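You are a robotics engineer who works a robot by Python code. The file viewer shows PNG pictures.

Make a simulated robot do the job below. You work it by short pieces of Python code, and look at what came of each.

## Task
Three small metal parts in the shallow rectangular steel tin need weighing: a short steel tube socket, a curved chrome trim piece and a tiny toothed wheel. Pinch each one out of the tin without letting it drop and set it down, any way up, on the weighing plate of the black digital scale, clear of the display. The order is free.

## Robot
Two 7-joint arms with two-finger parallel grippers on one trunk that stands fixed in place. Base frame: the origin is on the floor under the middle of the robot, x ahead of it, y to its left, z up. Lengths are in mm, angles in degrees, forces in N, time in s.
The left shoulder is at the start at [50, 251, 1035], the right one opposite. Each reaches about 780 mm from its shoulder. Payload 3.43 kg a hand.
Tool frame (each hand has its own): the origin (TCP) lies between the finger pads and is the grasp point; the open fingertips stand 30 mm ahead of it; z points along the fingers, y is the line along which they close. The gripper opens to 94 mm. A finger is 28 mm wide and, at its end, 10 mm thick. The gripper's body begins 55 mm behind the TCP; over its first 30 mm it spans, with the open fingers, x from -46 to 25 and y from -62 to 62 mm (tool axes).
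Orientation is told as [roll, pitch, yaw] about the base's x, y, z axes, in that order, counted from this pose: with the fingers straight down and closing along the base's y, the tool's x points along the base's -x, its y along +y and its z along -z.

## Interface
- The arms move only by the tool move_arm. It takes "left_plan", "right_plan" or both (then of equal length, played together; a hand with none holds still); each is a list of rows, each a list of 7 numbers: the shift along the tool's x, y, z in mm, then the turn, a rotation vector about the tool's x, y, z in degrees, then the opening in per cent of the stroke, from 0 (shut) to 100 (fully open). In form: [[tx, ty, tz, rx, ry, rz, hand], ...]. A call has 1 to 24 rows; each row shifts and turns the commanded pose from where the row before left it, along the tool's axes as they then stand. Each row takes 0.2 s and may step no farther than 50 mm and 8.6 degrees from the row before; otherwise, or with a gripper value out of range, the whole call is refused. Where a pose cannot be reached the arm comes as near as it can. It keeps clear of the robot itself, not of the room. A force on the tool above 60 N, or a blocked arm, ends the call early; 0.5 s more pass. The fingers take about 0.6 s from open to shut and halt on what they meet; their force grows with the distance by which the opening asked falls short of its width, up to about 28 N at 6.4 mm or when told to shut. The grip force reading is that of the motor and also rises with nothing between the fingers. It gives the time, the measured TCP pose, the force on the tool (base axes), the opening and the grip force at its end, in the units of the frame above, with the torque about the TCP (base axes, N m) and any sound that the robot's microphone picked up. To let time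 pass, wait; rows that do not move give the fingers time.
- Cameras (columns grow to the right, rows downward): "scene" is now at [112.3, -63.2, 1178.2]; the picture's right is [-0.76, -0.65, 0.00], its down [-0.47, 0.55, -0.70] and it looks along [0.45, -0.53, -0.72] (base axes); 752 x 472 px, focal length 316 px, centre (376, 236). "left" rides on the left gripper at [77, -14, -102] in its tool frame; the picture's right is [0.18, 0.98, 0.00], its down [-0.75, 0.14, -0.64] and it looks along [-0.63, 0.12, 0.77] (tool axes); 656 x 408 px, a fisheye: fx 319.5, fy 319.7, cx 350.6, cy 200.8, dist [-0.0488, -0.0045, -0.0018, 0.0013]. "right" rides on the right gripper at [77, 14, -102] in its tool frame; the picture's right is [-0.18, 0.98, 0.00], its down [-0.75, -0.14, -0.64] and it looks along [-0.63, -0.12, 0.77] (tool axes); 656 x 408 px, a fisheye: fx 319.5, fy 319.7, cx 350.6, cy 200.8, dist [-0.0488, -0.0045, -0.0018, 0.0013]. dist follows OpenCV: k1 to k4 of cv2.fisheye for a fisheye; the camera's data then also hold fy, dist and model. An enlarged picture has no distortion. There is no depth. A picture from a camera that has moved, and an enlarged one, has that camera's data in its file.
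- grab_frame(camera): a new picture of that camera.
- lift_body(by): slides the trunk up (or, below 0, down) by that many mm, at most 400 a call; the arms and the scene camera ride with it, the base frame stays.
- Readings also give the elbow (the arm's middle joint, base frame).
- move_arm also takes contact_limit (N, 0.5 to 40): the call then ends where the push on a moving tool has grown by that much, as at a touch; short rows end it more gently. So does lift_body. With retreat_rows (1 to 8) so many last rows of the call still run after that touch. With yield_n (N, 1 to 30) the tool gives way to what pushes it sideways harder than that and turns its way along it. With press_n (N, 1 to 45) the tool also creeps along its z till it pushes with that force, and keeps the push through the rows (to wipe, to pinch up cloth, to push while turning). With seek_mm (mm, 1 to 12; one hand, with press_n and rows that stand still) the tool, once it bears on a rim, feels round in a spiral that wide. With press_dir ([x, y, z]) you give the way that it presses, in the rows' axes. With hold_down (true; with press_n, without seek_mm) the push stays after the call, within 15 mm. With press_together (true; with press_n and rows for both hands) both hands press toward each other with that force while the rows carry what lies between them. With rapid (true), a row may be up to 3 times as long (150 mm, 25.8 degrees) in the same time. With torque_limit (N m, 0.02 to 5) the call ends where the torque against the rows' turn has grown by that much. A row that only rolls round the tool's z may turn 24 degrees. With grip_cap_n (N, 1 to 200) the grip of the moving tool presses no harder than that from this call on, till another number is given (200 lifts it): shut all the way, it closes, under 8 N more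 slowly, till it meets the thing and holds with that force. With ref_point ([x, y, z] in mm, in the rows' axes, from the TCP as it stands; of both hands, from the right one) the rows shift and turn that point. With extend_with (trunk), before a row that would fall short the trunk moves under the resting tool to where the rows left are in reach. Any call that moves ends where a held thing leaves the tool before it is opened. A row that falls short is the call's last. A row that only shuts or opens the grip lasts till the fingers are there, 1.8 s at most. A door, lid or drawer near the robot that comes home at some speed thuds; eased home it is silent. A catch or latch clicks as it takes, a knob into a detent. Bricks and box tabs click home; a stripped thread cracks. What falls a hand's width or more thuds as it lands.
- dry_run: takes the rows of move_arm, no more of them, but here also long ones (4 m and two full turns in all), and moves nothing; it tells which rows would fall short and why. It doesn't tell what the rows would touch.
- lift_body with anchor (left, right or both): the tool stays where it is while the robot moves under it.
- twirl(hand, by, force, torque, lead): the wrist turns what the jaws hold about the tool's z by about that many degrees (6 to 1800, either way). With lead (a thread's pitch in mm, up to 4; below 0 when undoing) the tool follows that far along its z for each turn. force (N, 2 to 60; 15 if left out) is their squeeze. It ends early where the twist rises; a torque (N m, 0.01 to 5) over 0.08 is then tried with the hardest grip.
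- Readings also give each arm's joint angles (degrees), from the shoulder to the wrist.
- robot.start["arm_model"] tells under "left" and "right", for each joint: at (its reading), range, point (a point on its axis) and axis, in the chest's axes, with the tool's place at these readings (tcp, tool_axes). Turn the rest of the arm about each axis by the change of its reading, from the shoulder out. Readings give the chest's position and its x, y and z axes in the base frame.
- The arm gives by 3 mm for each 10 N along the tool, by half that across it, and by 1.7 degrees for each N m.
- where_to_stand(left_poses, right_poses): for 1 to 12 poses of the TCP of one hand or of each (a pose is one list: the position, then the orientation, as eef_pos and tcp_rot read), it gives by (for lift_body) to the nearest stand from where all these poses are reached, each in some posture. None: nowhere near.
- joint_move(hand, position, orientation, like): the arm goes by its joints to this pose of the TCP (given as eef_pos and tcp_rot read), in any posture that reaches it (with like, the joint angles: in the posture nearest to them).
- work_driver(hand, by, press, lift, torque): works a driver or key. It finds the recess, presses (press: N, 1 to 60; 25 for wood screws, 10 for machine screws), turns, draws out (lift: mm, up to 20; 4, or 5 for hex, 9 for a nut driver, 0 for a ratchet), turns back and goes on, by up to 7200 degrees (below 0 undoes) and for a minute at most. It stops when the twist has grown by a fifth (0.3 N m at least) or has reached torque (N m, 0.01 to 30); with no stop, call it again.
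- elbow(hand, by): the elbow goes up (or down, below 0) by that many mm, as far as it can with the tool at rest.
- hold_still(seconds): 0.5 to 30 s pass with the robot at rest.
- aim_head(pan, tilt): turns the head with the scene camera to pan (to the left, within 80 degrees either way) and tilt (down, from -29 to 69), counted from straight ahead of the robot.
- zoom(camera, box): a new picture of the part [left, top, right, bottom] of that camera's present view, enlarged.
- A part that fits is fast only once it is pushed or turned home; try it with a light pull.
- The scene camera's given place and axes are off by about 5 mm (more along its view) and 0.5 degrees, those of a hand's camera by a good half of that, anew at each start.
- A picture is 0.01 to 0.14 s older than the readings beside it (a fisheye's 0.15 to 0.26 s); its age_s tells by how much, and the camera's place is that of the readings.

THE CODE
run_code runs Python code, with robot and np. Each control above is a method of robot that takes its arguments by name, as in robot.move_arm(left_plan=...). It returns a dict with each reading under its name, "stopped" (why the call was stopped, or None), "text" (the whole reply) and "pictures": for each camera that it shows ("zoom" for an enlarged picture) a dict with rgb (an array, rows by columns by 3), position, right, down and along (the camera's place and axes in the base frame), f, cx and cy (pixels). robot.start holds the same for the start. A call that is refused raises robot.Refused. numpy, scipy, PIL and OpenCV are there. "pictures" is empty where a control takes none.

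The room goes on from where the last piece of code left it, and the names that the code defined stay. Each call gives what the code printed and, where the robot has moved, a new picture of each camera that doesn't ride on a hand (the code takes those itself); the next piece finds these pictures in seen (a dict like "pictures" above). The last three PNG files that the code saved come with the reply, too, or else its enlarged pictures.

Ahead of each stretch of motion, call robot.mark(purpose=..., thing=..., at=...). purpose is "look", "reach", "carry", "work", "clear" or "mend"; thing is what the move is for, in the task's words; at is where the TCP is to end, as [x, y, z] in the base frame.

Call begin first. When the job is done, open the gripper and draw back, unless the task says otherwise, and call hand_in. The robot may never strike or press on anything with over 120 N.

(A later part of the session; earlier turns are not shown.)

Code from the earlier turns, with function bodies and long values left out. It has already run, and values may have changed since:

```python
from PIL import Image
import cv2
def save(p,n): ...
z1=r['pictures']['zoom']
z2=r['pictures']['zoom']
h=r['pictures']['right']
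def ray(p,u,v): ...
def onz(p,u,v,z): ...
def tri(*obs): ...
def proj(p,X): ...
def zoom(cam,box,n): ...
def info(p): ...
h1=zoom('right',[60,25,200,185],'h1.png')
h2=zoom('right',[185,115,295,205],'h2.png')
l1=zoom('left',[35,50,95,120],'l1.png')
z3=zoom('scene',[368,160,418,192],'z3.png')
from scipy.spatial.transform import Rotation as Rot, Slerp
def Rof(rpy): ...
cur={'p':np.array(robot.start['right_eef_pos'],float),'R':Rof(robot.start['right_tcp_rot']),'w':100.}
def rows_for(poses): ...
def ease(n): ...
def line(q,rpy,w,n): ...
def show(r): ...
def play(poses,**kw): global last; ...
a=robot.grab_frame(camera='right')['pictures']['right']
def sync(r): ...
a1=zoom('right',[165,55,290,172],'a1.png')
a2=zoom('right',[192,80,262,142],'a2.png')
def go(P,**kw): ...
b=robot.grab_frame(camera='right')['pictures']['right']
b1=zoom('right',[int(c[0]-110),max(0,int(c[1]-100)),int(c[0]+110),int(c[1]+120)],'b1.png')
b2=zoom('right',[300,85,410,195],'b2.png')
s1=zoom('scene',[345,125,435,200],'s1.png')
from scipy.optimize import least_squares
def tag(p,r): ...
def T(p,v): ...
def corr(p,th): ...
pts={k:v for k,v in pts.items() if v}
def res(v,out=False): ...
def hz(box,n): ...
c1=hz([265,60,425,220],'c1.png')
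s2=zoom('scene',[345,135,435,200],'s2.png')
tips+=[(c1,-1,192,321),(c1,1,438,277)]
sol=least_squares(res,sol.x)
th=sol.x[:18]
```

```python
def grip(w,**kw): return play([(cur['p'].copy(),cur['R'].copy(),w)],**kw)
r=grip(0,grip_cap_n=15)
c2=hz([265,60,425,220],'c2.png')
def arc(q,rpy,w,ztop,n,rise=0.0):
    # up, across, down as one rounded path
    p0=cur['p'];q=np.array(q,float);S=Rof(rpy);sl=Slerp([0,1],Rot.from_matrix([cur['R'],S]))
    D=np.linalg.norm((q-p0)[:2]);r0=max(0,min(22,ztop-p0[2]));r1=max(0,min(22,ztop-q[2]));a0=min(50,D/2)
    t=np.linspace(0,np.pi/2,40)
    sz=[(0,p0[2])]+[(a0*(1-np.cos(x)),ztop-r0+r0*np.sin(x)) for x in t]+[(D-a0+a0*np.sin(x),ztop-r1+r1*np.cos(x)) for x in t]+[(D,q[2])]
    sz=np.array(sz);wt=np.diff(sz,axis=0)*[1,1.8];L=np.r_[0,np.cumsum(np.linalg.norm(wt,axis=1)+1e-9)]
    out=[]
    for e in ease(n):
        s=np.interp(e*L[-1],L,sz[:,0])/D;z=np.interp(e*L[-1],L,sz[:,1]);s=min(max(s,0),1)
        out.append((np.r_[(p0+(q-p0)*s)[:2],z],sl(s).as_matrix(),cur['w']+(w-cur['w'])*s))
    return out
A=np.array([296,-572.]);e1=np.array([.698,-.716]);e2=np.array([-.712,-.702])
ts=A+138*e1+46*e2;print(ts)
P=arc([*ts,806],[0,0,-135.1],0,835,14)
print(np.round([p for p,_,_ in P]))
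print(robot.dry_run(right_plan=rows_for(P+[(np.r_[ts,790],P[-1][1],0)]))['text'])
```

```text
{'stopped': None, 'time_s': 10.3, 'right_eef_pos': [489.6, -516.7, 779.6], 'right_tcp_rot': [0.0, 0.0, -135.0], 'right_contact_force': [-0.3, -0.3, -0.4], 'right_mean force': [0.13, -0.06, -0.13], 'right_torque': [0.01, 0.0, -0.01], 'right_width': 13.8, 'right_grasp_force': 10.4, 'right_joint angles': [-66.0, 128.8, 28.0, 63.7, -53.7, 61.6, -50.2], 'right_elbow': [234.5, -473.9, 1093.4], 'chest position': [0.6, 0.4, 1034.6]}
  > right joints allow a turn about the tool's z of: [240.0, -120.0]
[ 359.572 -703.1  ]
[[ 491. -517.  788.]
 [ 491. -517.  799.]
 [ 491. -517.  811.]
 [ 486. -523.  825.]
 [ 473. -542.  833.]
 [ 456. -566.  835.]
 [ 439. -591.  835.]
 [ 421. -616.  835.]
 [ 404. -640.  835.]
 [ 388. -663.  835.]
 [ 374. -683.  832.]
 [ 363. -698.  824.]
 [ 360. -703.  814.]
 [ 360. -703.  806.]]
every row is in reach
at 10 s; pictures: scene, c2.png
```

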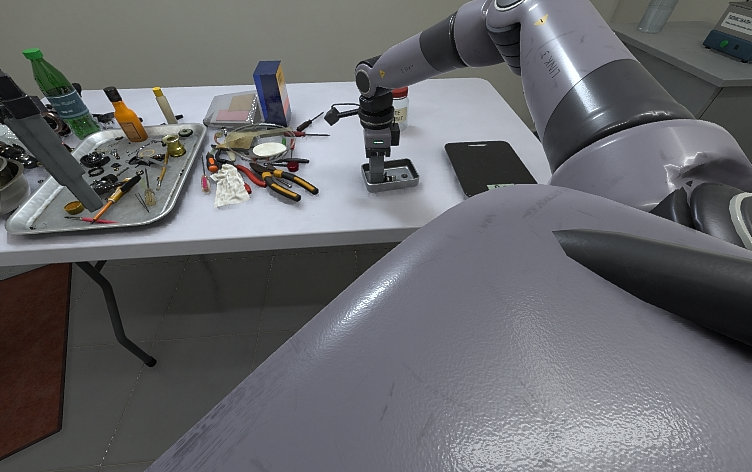

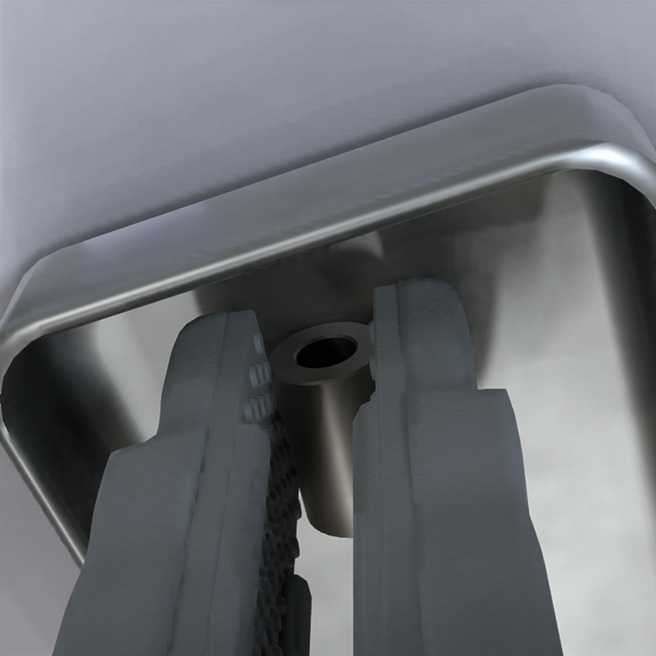

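```python
robot.mark(purpose='carry',thing='steel tube socket',at=[*map(float,ts.round(1)),796])
for i in range(3): P[i]=(P[i][0]+[.7,.7,0],P[i][1],0)
r=go(P)
d0=robot.grab_frame(camera='right')['pictures']['right'];save(d0,'d0.png');tag(d0,last)
s3=zoom('scene',[430,120,560,210],'s3.png');s3['cam']='scene'
s4=zoom('scene',[368,160,418,192],'s4.png');s4['cam']='scene'
```

```text
{'stopped': None, 'time_s': 13.6, 'right_eef_pos': [357.8, -701.7, 806.6], 'right_tcp_rot': [0.0, 0.0, -135.0], 'right_contact_force': [-0.3, -0.9, -0.8], 'right_torque': [0.03, -0.01, -0.02], 'right_width': 13.5, 'right_grasp_force': 13.8, 'right_joint angles': [-53.5, 108.0, 19.2, 49.8, -57.4, 71.5, -79.4], 'right_elbow': [138.0, -533.0, 1077.8], 'chest position': [0.6, 0.4, 1034.6]}
  > right joints allow a turn about the tool's z of: [280.0, -90.0]
at 14 s; pictures: scene, d0.png, s3.png, s4.png
```

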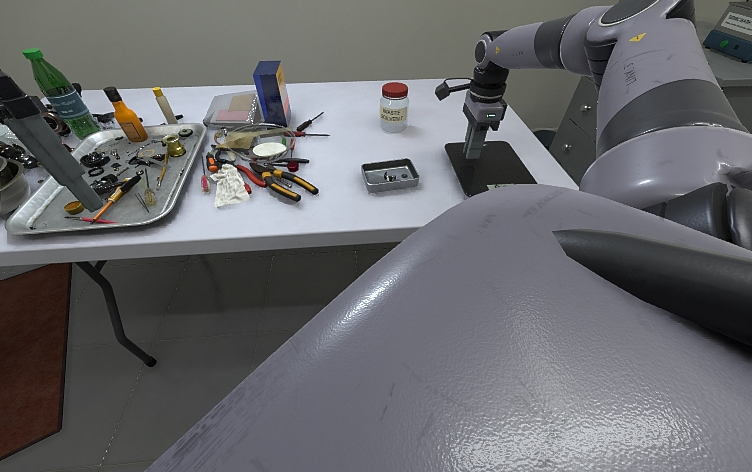

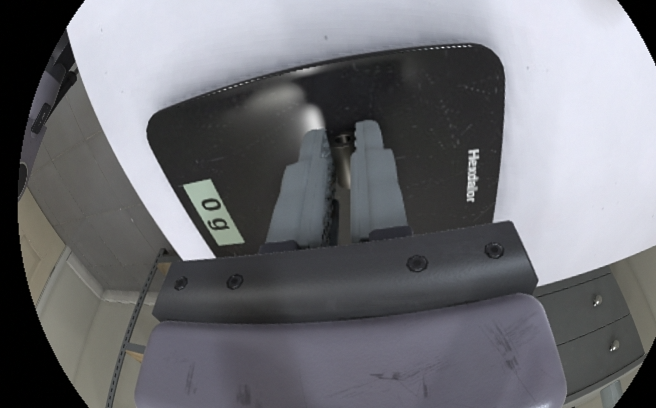

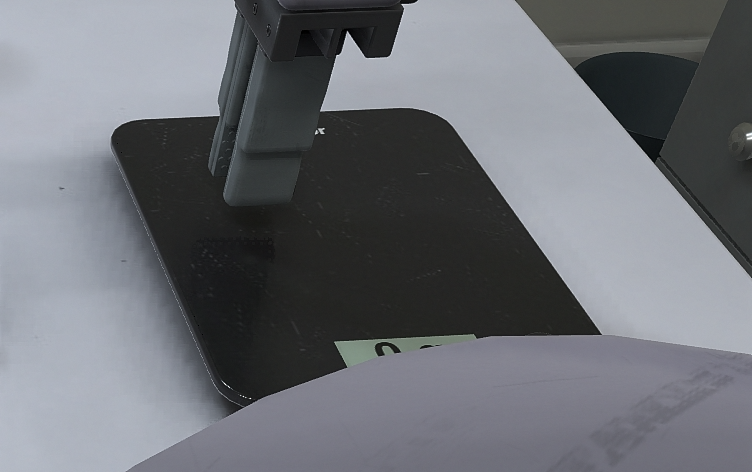

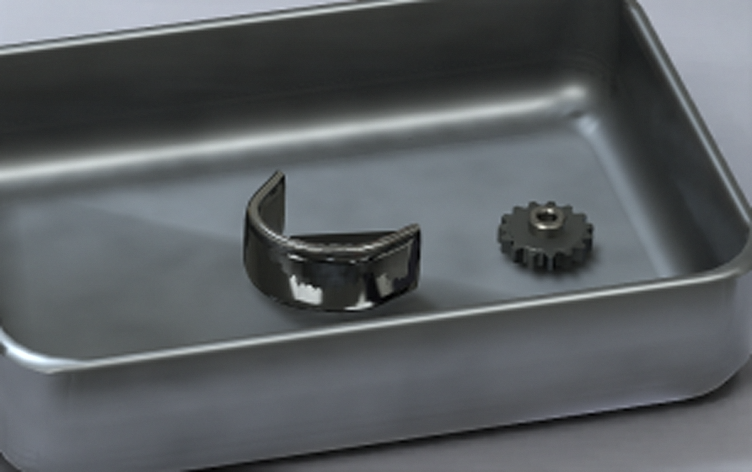

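```python
print(tri((corr(z2,th),333,342),(corr(h1,th),393,514),(corr(d0,th),210,178)),tri((corr(z2,th),475,335),(corr(h1,th),326,478),(corr(d0,th),245,243)))
def steps(dzs):
    out=[];p=cur['p'].copy()
    for d in dzs: p=p+[0,0,-d];out.append((p,cur['R'].copy(),cur['w']))
    return out
r=go(steps([3,3,1.5]+[1]*9),contact_limit=2)
d1=robot.grab_frame(camera='right')['pictures']['right'];save(d1,'d1.png');tag(d1,last)
c3=hz([265,60,425,220],'c3.png')
```

```text
(array([ 286.6, -645.8,  760.2]), [np.float64(0.7), np.float64(0.8), np.float64(0.8)]) (array([ 243.8, -688.3,  760.4]), [np.float64(0.5), np.float64(0.9), np.float64(1.1)])
{'stopped': "stopped in row 10 (right hand): the force on the tool changed by as much as was asked; the commanded pose now lies on the row's line, as far along as the tool got", 'time_s': 16.0, 'right_eef_pos': [358.0, -702.7, 795.0], 'right_tcp_rot': [0.0, 0.0, -135.0], 'right_contact_force': [0.2, 0.0, -0.5], 'right_torque': [-0.03, -0.01, 0.01], 'right_width': 13.5, 'right_grasp_force': 12.8, 'right_joint angles': [-56.7, 108.3, 19.9, 49.2, -55.7, 69.7, -80.0], 'right_elbow': [143.8, -532.0, 1074.4], 'chest position': [0.6, 0.4, 1034.6]}
  > right joints allow a turn about the tool's z of: [270.0, -90.0]
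  > stopped in row 10 (right hand): the force on the tool changed by as much as was asked; the commanded pose now lies on the row's line, as far along as the tool got
at 16 s; pictures: scene, d1.png, c3.png
```

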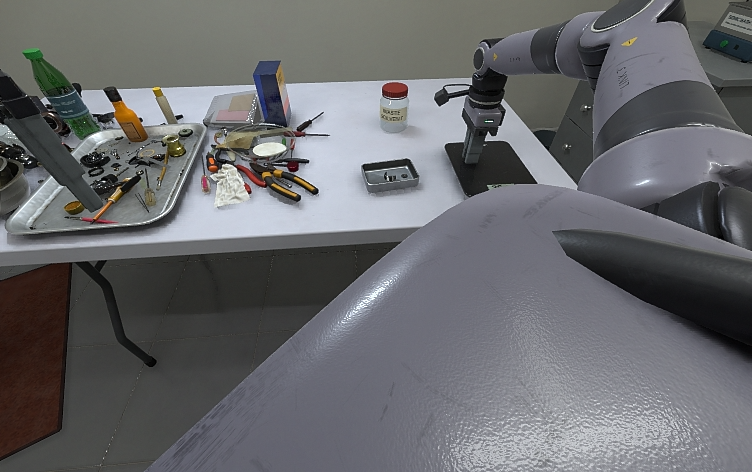

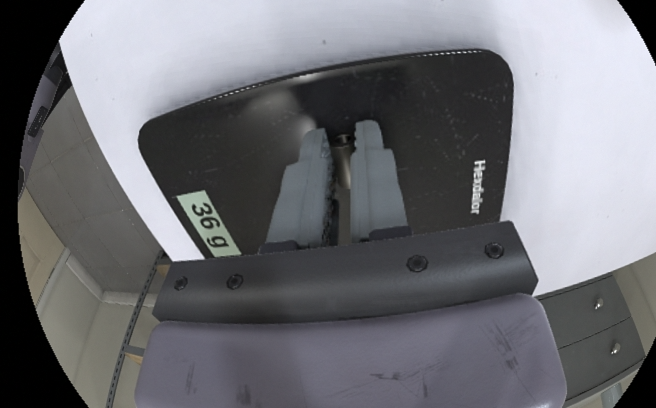

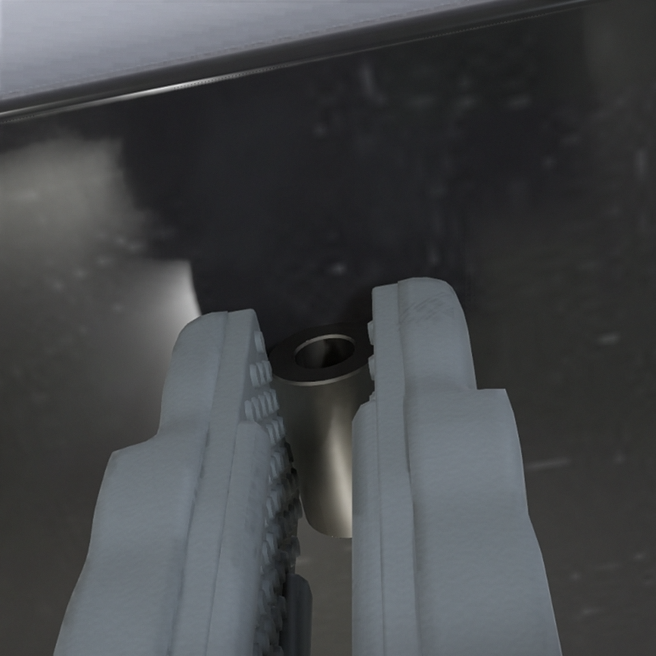

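```python
cur['p'][:2]=ts
robot.mark(purpose='clear',thing='steel tube socket',at=[*map(float,ts.round(1)),825])
r=play([(cur['p'].copy(),cur['R'].copy(),w) for w in(19,27)])
d1=robot.grab_frame(camera='right')['pictures']['right'];save(d1,'d1.png');tag(d1,last)
C=lambda p:corr(p,th)
print('tab corner',tri((C(a2),248,320),(C(b2),381,460),(C(c1),416,603)))
def ortho(p,z,x0,x1,y0,y1,s=8):
    xs=np.arange(x0,x1,1/s);ys=np.arange(y1,y0,-1/s);X,Y=np.meshgrid(xs,ys)
    q=np.stack([X,Y,np.full_like(X,z)],-1)-p['position'];d=q@p['along']
    u=p['cx']+p['f']*(q@p['right'])/d;v=p['cy']+p['f']*(q@p['down'])/d
    im=cv2.remap(p['rgb'],u.astype('f4'),v.astype('f4'),cv2.INTER_LINEAR)
    for x in range(x0,x1,10): cv2.line(im,(int((x-x0)*s),0),(int((x-x0)*s),im.shape[0]),(255,200,0),1);cv2.putText(im,str(x),(int((x-x0)*s)+2,12),0,.4,(255,0,0))
    for y in range(y0,y1,10): cv2.line(im,(0,int((y1-y)*s)),(im.shape[1],int((y1-y)*s)),(255,200,0),1);cv2.putText(im,str(y),(0,int((y1-y)*s)-2),0,.4,(255,0,0))
    return im
Image.fromarray(np.vstack([np.hstack([ortho(C(p),z,440,500,-585,-525,7) for p in(a2,b2,s4)]) for z in(758.5,749)])).save('o.png')
```

```text
{'stopped': None, 'time_s': 16.9, 'right_eef_pos': [357.9, -702.7, 794.9], 'right_tcp_rot': [0.0, 0.0, -135.0], 'right_contact_force': [0.6, 0.8, -0.2], 'right_mean force': [0.22, 0.04, 0.17], 'right_torque': [0.01, -0.01, -0.01], 'right_width': 25.5, 'right_grasp_force': 0.0, 'right_joint angles': [-56.7, 108.3, 19.9, 49.2, -55.7, 69.7, -80.0], 'right_elbow': [143.8, -532.0, 1074.4], 'chest position': [0.6, 0.4, 1034.6]}
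  > right joints allow a turn about the tool's z of: [270.0, -90.0]
tab corner (array([ 466.8, -550.3,  754.3]), [np.float64(5.8), np.float64(2.5), np.float64(3.4)])
at 17 s; pictures: scene, d1.png, o.png
```

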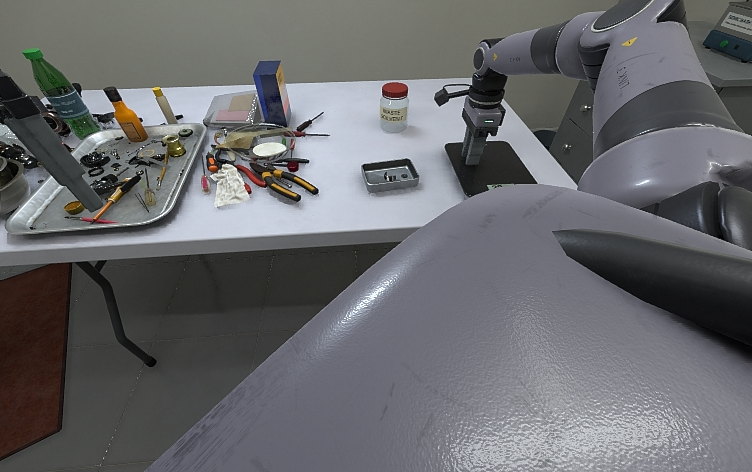

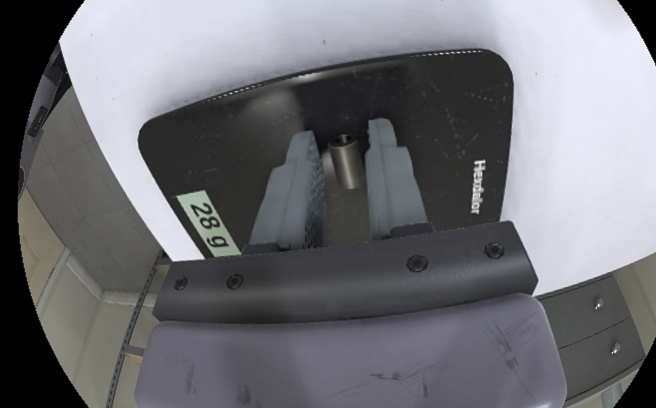

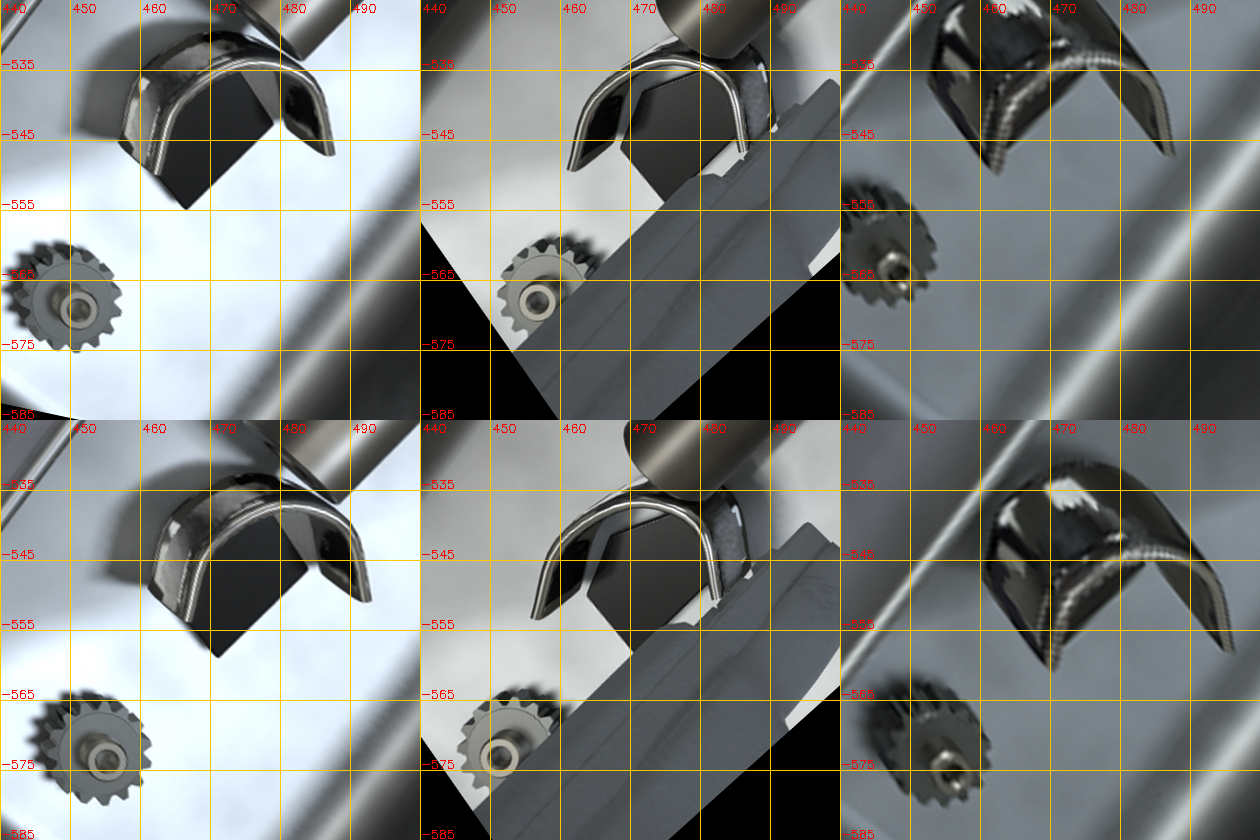

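```python
def fingers(im,c,yaw,w,x0,y1,s,col):
    R=Rof([0,0,yaw])
    for sg in(-1,1):
        q=[np.array(c)+(R@[x,sg*y,0])[:2] for x,y in[(-14,w/2),(14,w/2),(14,w/2+10),(-14,w/2+10)]]
        cv2.polylines(im,[np.int32([[(p[0]-x0)*s,(y1-p[1])*s] for p in q])],True,col,1)
ims=[]
for p,z in((a1,768),(a1,748),(b1,768),(b1,748)):
    im=ortho(C(p),z,400,550,-620,-470,3.5)
    fingers(im,[454.4,-569.9],-126.5,26,400,-470,3.5,(0,255,0));fingers(im,[474.3,-547],-84,35,400,-470,3.5,(255,0,255));ims.append(im)
Image.fromarray(np.vstack([np.hstack(ims[:2]),np.hstack(ims[2:])])).save('o.png')
P=arc([455.6,-570.1,786],[0,0,-126.5],28,830,13)
print(np.round([p for p,_,_ in P]))
print(robot.dry_run(right_plan=rows_for(P+[(P[-1][0]-[0,0,12],P[-1][1],28)]))['text'])
```

```text
[[ 360. -703.  802.]
 [ 360. -703.  811.]
 [ 365. -695.  821.]
 [ 376. -680.  828.]
 [ 390. -661.  830.]
 [ 405. -640.  830.]
 [ 420. -620.  830.]
 [ 435. -599.  829.]
 [ 447. -581.  823.]
 [ 455. -571.  813.]
 [ 456. -570.  802.]
 [ 456. -570.  793.]
 [ 456. -570.  786.]]
every row is in reach
at 17 s; pictures: scene, o.png
```

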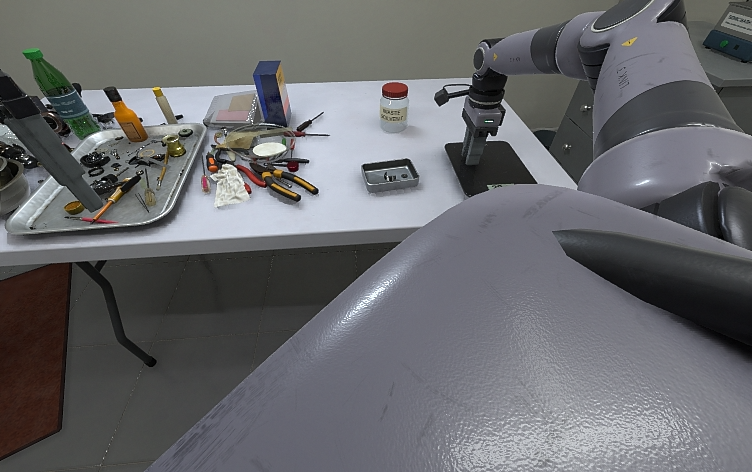

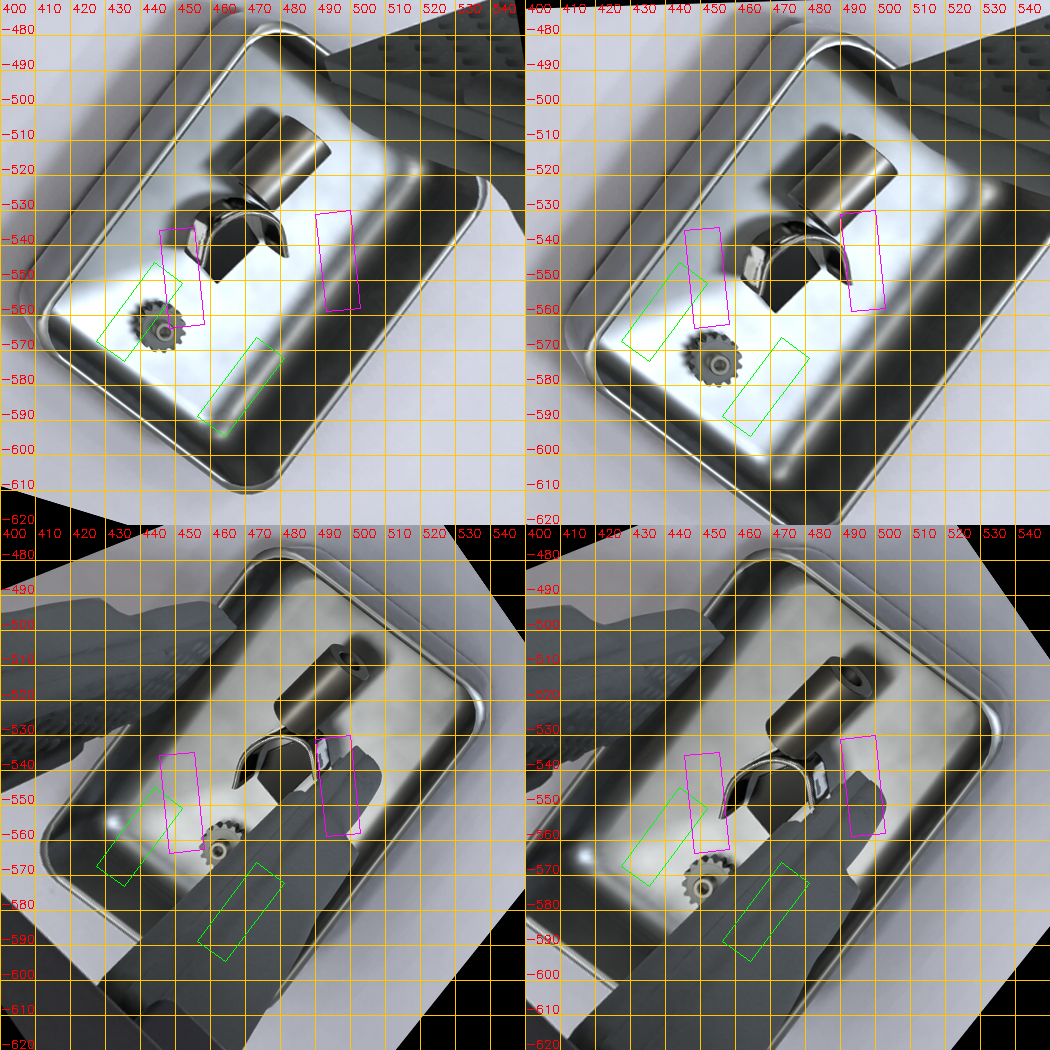

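```python
robot.mark(purpose='reach',thing='tiny toothed wheel',at=[453.9,-570.7,777])
P=arc([455.1,-571.0,784],[0,0,-126.5],28,838,14)
r=go(P)
g1=hz([265,60,425,220],'g1.png')
s5=zoom('scene',[345,135,435,200],'s5.png');s5['cam']='scene'
```

```text
{'stopped': None, 'time_s': 20.1, 'right_eef_pos': [455.0, -570.0, 782.9], 'right_tcp_rot': [0.1, -0.2, -126.7], 'right_contact_force': [-0.1, 0.3, 0.6], 'right_torque': [-0.02, 0.0, 0.03], 'right_width': 25.5, 'right_grasp_force': 0.1, 'right_joint angles': [-61.5, 122.5, 22.8, 63.5, -54.1, 62.0, -65.7], 'right_elbow': [203.9, -499.4, 1098.2], 'chest position': [0.6, 0.4, 1034.6]}
  > right joints allow a turn about the tool's z of: [260.0, -110.0]
at 20 s; pictures: scene, g1.png, s5.png
```

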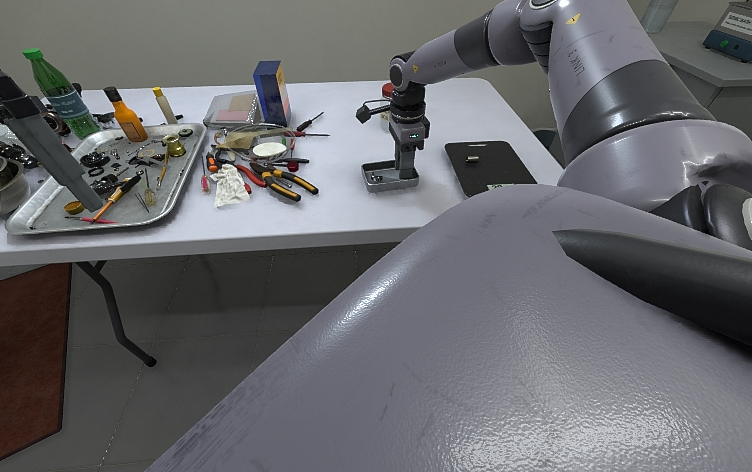

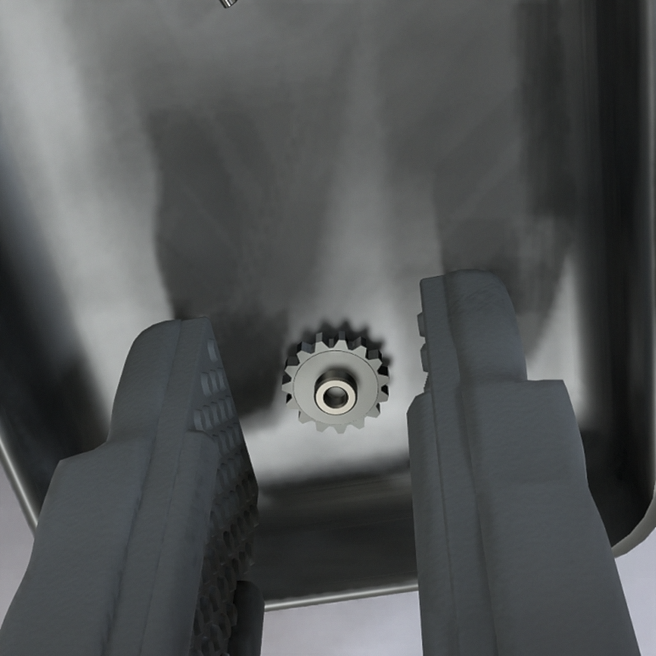

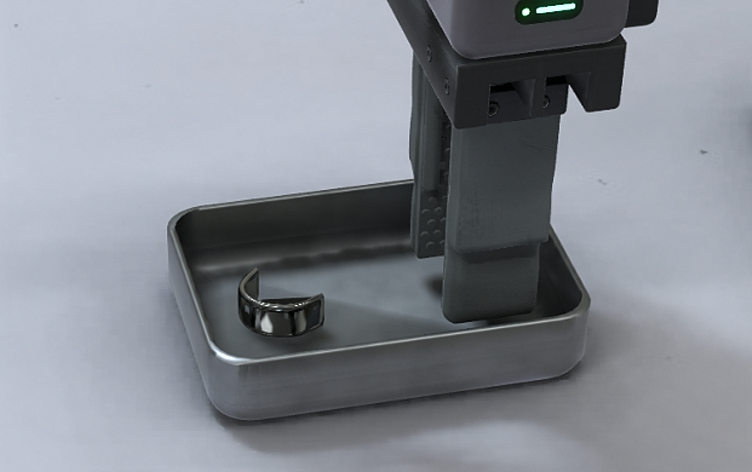

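```python
print(last['text'])
g0=robot.grab_frame(camera='right')['pictures']['right'];save(g0,'g0.png');tag(g0,last)
g2=hz([285,0,405,100],'g2.png')
s6=zoom('scene',[358,160,408,192],'s6.png');s6['cam']='scene'
print('hub',tri((C(a2),119,194),(C(g1),336,397),(C(z3),547,215)),onz(C(g1),336,397,752.4),onz(C(g1),335,386,749.7),np.linalg.norm(onz(C(g1),281,386,749.7)-onz(C(g1),389,386,749.7)))
```

```text
time_s: 20.1
left_eef_pos: [403.3, -13.2, 1050.0]
left_tcp_rot: [0.0, 0.0, 0.0]
left_contact_force: [-0.1, -0.7, -0.6]
left_torque: [0.0, -0.02, 0.02]
left_width: 94.0
left_grasp_force: 0.1
left_joint angles: [109.0, 2.7, -74.3, 75.8, -74.7, 110.0, -101.6]
left_elbow: [327.8, 247.2, 1133.7]
right_eef_pos: [455.0, -570.0, 782.9]
right_tcp_rot: [0.1, -0.2, -126.7]
right_contact_force: [-0.1, 0.3, 0.6]
right_torque: [-0.02, 0.0, 0.03]
right_width: 25.5
right_grasp_force: 0.1
right_joint angles: [-61.5, 122.5, 22.8, 63.5, -54.1, 62.0, -65.7]
right_elbow: [203.9, -499.4, 1098.2]
right joints allow a turn about the tool's z of: [260.0, -110.0]
trunk travel left (down, up): [-250.0, 181.0]
chest position: [0.6, 0.4, 1034.6]
chest axes: [[1.0, 0.0, 0.0], [0.0, 1.0, -0.0001], [0.0, 0.0001, 1.0]]
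head pan, tilt: [-49.6, 45.9]
hub (array([ 453.9, -572.6,  751.9]), [np.float64(0.2), np.float64(0.1), np.float64(0.2)]) [ 454.24242012 -572.37898563  752.4       ] [ 454.18694333 -572.20660257  749.7       ] 14.668734884586303
at 20 s; pictures: g0.png, g2.png, s6.png
```

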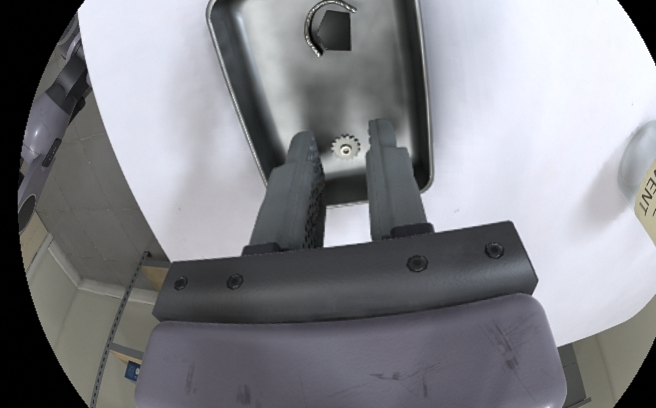

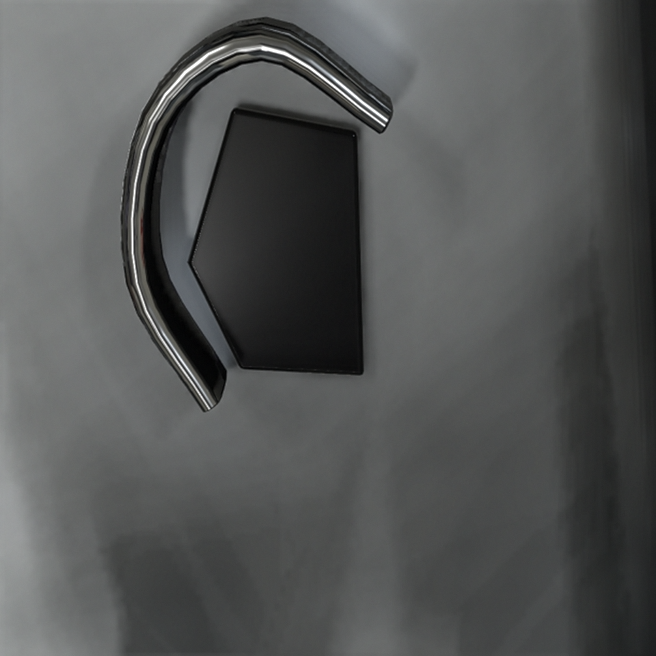

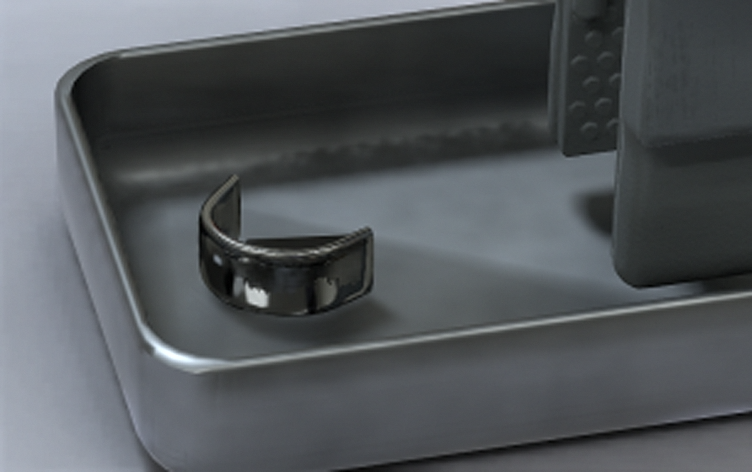

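```python
print('e1',tri((C(g2),385,127),(C(s6),237,176)),'e2',tri((C(g2),208,408),(C(s6),369,230)))
E1=onz(C(g2),385,127,758.5);E2=onz(C(g2),208,408,758.5);print(E1,E2,np.linalg.norm(E1-E2),np.degrees(np.arctan2(*(E1-E2)[1::-1])))
def loc(E1,E2,q):
    u=(E1-E2)[:2];u/=np.linalg.norm(u);v=np.array([-u[1],u[0]]);d=(q-(E1+E2)/2)[:2];return np.array([d@u,d@v]).round(1)
for z in(747,748,749):
  print(z,'now',[loc(E1,E2,onz(C(g2),*q,z)) for q in[(363,374),(357,132),(233,110),(190,263),(242,367)]])
  F1=onz(C(a2),326,467,758.5);F2=onz(C(a2),281,298,758.5)
  print('   a2',[loc(F1,F2,onz(C(a2),*q,z)) for q in[(248,320),(349,416)]])
  F1=onz(C(b2),480,355,758.5);F2=onz(C(b2),368,515,758.5)
  print('   b2',[loc(F1,F2,onz(C(b2),*q,z)) for q in[(342,407),(381,460)]])
Image.fromarray(np.vstack([np.hstack([ortho(C(p),z,450,530,-570,-490,6) for p in(a2,g2)]) for z in(758.5,748)])).save('o.png')
```

```text
e1 (array([ 508.6, -527.5,  758.6]), [np.float64(0.6), np.float64(0.6)]) e2 (array([ 484.3, -530.1,  758.2]), [np.float64(0.6), np.float64(0.6)])
[ 508.19022517 -527.93092837  758.5       ] [ 483.99380685 -530.48787694  758.5       ] 24.33114558629177 6.03232459421788
747 now [array([ -4.5, -10.5]), array([9.7, 0.8]), array([4.8, 9.7]), array([-6.4,  6.7]), array([-10.5,  -1.4])]
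   a2 [array([ -4.4, -10.9]), array([10. ,  0.2])]
   b2 [array([-6.9,  6.6]), array([-11.2,  -1.5])]
748 now [array([ -4.3, -10.3]), array([9.7, 0.8]), array([5. , 9.7]), array([-6.2,  6.7]), array([-10.3,  -1.4])]
   a2 [array([ -4.8, -10.4]), array([9.5, 0.7])]
   b2 [array([-6.4,  6.9]), array([-10.6,  -1.1])]
749 now [array([ -4.1, -10.2]), array([9.8, 0.9]), array([5.1, 9.7]), array([-6. ,  6.7]), array([-10. ,  -1.3])]
   a2 [array([ -5.3, -10. ]), array([9. , 1.1])]
   b2 [array([-5.9,  7.2]), array([-10.1,  -0.8])]
at 20 s; pictures: o.png
```

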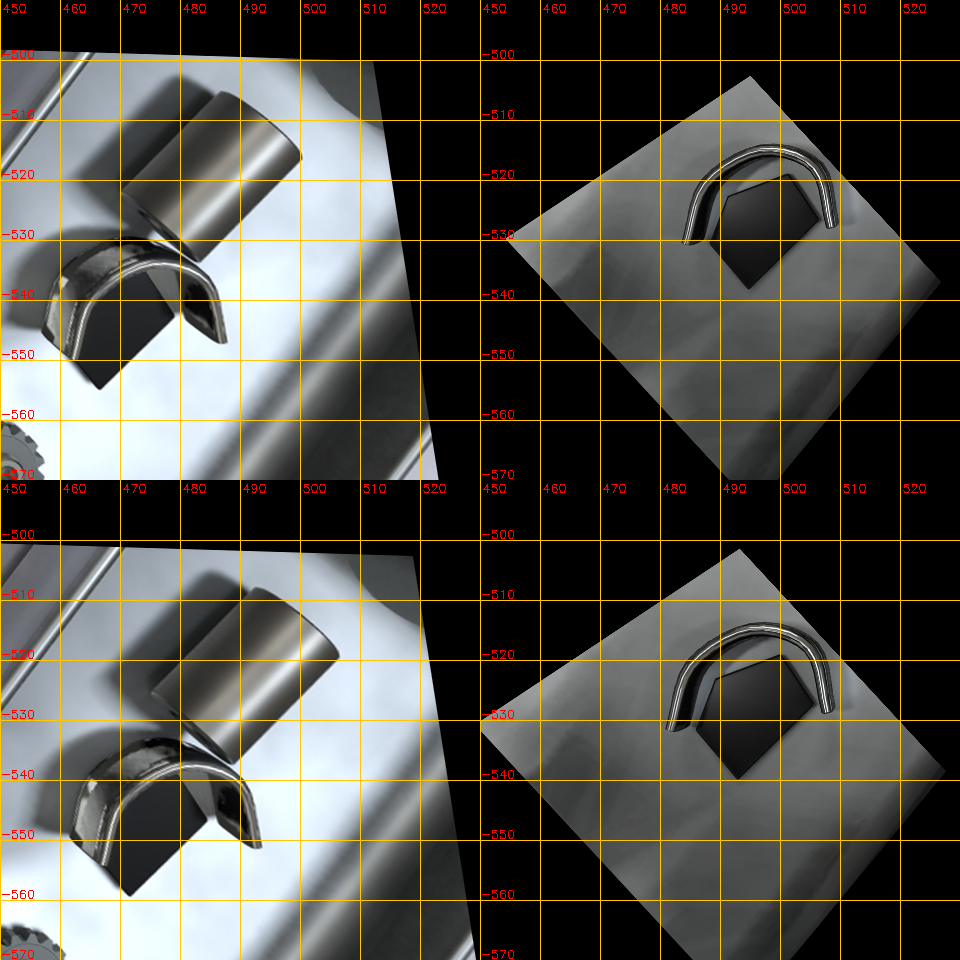

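```python
P=steps([2,1.5,1,1]+[0.7]*8)
P=[(p+np.array([0.2,-0.9,0])*min(1,(i+1)/3),R,w) for i,(p,R,w) in enumerate(P)]
gxy=P[-1][0][:2].copy()
r=go(P,contact_limit=2)
cur['p'][:2]=gxy
g3=hz([265,60,425,220],'g3.png')
s7=zoom('scene',[345,135,435,200],'s7.png');s7['cam']='scene'
```

```text
{'stopped': "stopped in row 12 (right hand): the force on the tool changed by as much as was asked; the commanded pose now lies on the row's line, as far along as the tool got", 'time_s': 23.1, 'right_eef_pos': [455.4, -572.3, 774.9], 'right_tcp_rot': [0.1, -0.2, -126.7], 'right_contact_force': [-0.2, 0.2, 0.4], 'right_torque': [-0.05, 0.01, -0.01], 'right_width': 25.5, 'right_grasp_force': 0.1, 'right_joint angles': [-63.3, 122.7, 23.2, 62.7, -53.4, 61.0, -66.2], 'right_elbow': [208.6, -497.9, 1091.3], 'chest position': [0.6, 0.4, 1034.6]}
  > right joints allow a turn about the tool's z of: [260.0, -100.0]
  > stopped in row 12 (right hand): the force on the tool changed by as much as was asked; the commanded pose now lies on the row's line, as far along as the tool got
at 23 s; pictures: scene, g3.png, s7.png
```

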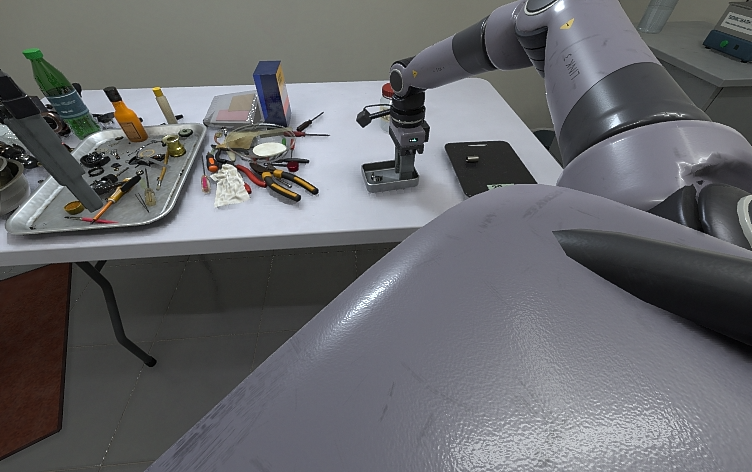

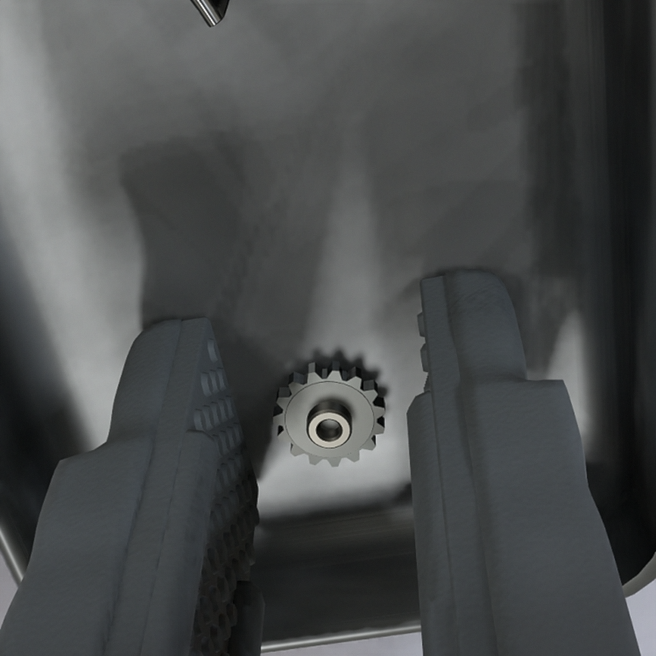

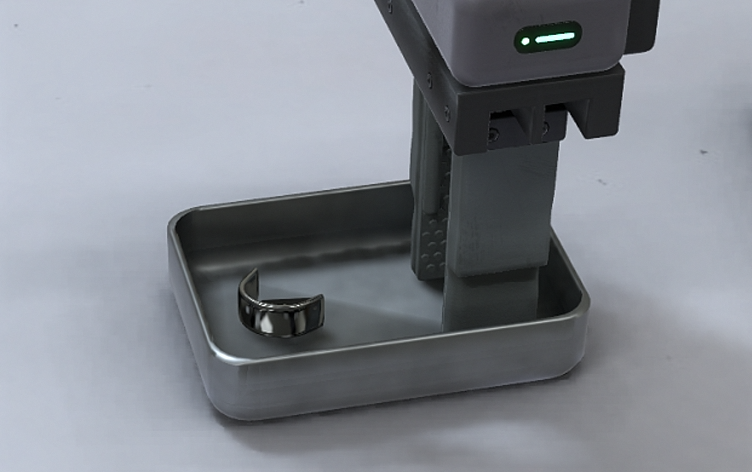

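```python
q=cur['p']+[-0.6,0.45,0.4]
r=play([(q,cur['R'].copy(),21),(q,cur['R'].copy(),0)],grip_cap_n=10)
g4=hz([265,60,425,220],'g4.png')
```

```text
{'stopped': None, 'time_s': 24.6, 'right_eef_pos': [454.5, -570.2, 773.2], 'right_tcp_rot': [0.1, -0.2, -126.7], 'right_contact_force': [0.2, -0.4, -0.7], 'right_torque': [0.01, 0.0, 0.03], 'right_width': 11.6, 'right_grasp_force': 10.8, 'right_joint angles': [-63.0, 122.6, 23.0, 63.2, -53.6, 60.9, -65.9], 'right_elbow': [208.1, -496.6, 1094.5], 'chest position': [0.6, 0.4, 1034.6]}
  > right joints allow a turn about the tool's z of: [260.0, -100.0]
at 25 s; pictures: scene, g4.png
```

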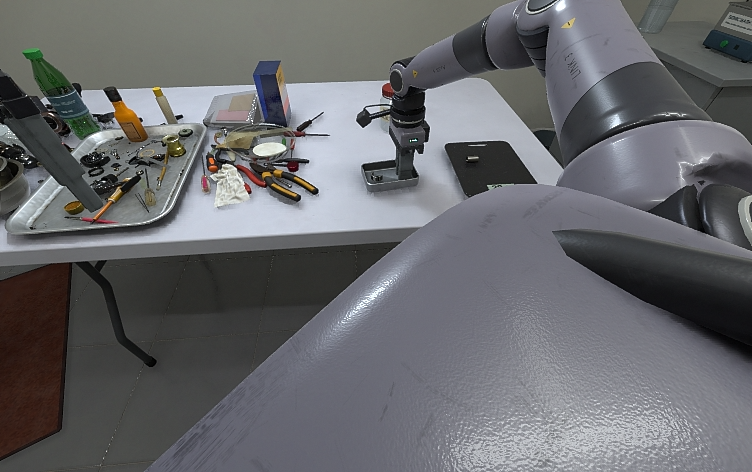

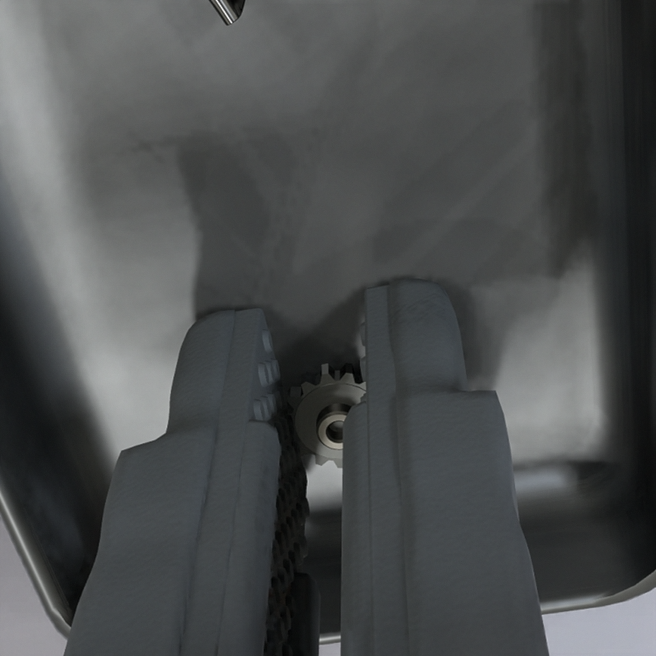

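```python
tg=A+100*e1+80*e2;print(tg)
robot.mark(purpose='carry',thing='tiny toothed wheel',at=[*map(float,tg.round(1)),790])
P=arc([*tg,798],[0,0,-132],0,826,15)
print(np.round([p for p,_,_ in P]))
r=go(P)
d2=robot.grab_frame(camera='right')['pictures']['right'];save(d2,'d2.png');tag(d2,last)
g5=hz([295,110,395,200],'g5.png')
s8=zoom('scene',[358,160,408,192],'s8.png');s8['cam']='scene'
```

```text
[ 308.84 -699.76]
[[ 455. -571.  782.]
 [ 455. -571.  790.]
 [ 455. -571.  800.]
 [ 452. -574.  812.]
 [ 441. -583.  821.]
 [ 425. -598.  826.]
 [ 406. -614.  826.]
 [ 388. -630.  826.]
 [ 369. -647.  826.]
 [ 352. -662.  826.]
 [ 335. -677.  825.]
 [ 321. -689.  820.]
 [ 312. -697.  813.]
 [ 309. -700.  805.]
 [ 309. -700.  798.]]
{'stopped': None, 'time_s': 28.1, 'right_eef_pos': [305.9, -697.9, 796.4], 'right_tcp_rot': [0.2, 0.0, -132.0], 'right_contact_force': [0.8, -0.6, -0.4], 'right_torque': [-0.03, 0.01, 0.02], 'right_width': 11.6, 'right_grasp_force': 10.5, 'right_joint angles': [-3.9, 96.2, -16.9, 64.2, -75.0, 74.2, -76.6], 'right_elbow': [72.6, -547.7, 1059.8], 'chest position': [0.6, 0.4, 1034.6]}
  > right joints allow a turn about the tool's z of: [300.0, -90.0]
at 28 s; pictures: scene, d2.png, g5.png, s8.png
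```

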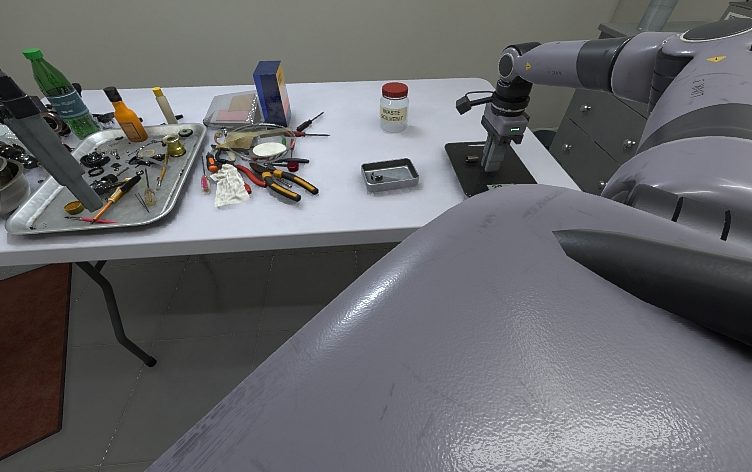

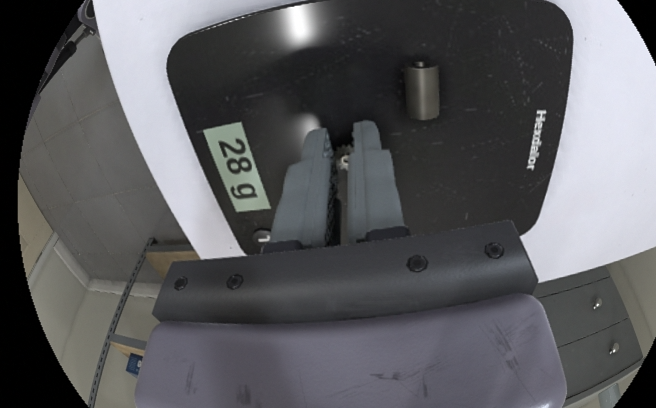

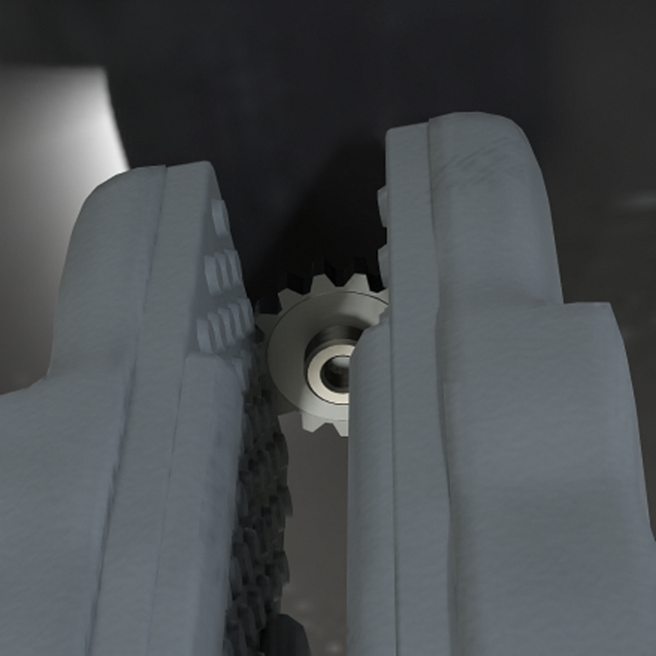

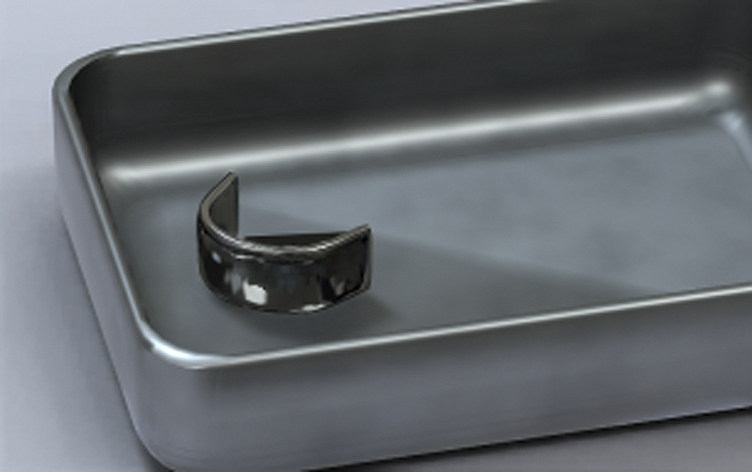

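```python
gxy=cur['p'][:2].copy()
r=go(steps([2,1.5,1]+[0.7]*11),contact_limit=2)
cur['p'][:2]=gxy
d3=robot.grab_frame(camera='right')['pictures']['right'];save(d3,'d3.png');tag(d3,last)
g5=hz([295,110,395,200],'g5.png')
```

```text
{'stopped': "stopped in row 13 (right hand): the force on the tool changed by as much as was asked; the commanded pose now lies on the row's line, as far along as the tool got", 'time_s': 31.1, 'right_eef_pos': [308.7, -698.3, 788.3], 'right_tcp_rot': [0.2, 0.0, -132.0], 'right_contact_force': [-0.1, -0.4, 0.4], 'right_torque': [0.02, -0.02, -0.01], 'right_width': 11.6, 'right_grasp_force': 9.7, 'right_joint angles': [-5.3, 93.7, -13.1, 63.4, -78.2, 75.2, -76.4], 'right_elbow': [70.8, -546.1, 1045.3], 'chest position': [0.6, 0.4, 1034.6]}
  > right joints allow a turn about the tool's z of: [250.0, -90.0]
  > stopped in row 13 (right hand): the force on the tool changed by as much as was asked; the commanded pose now lies on the row's line, as far along as the tool got
at 31 s; pictures: scene, d3.png, g5.png
```

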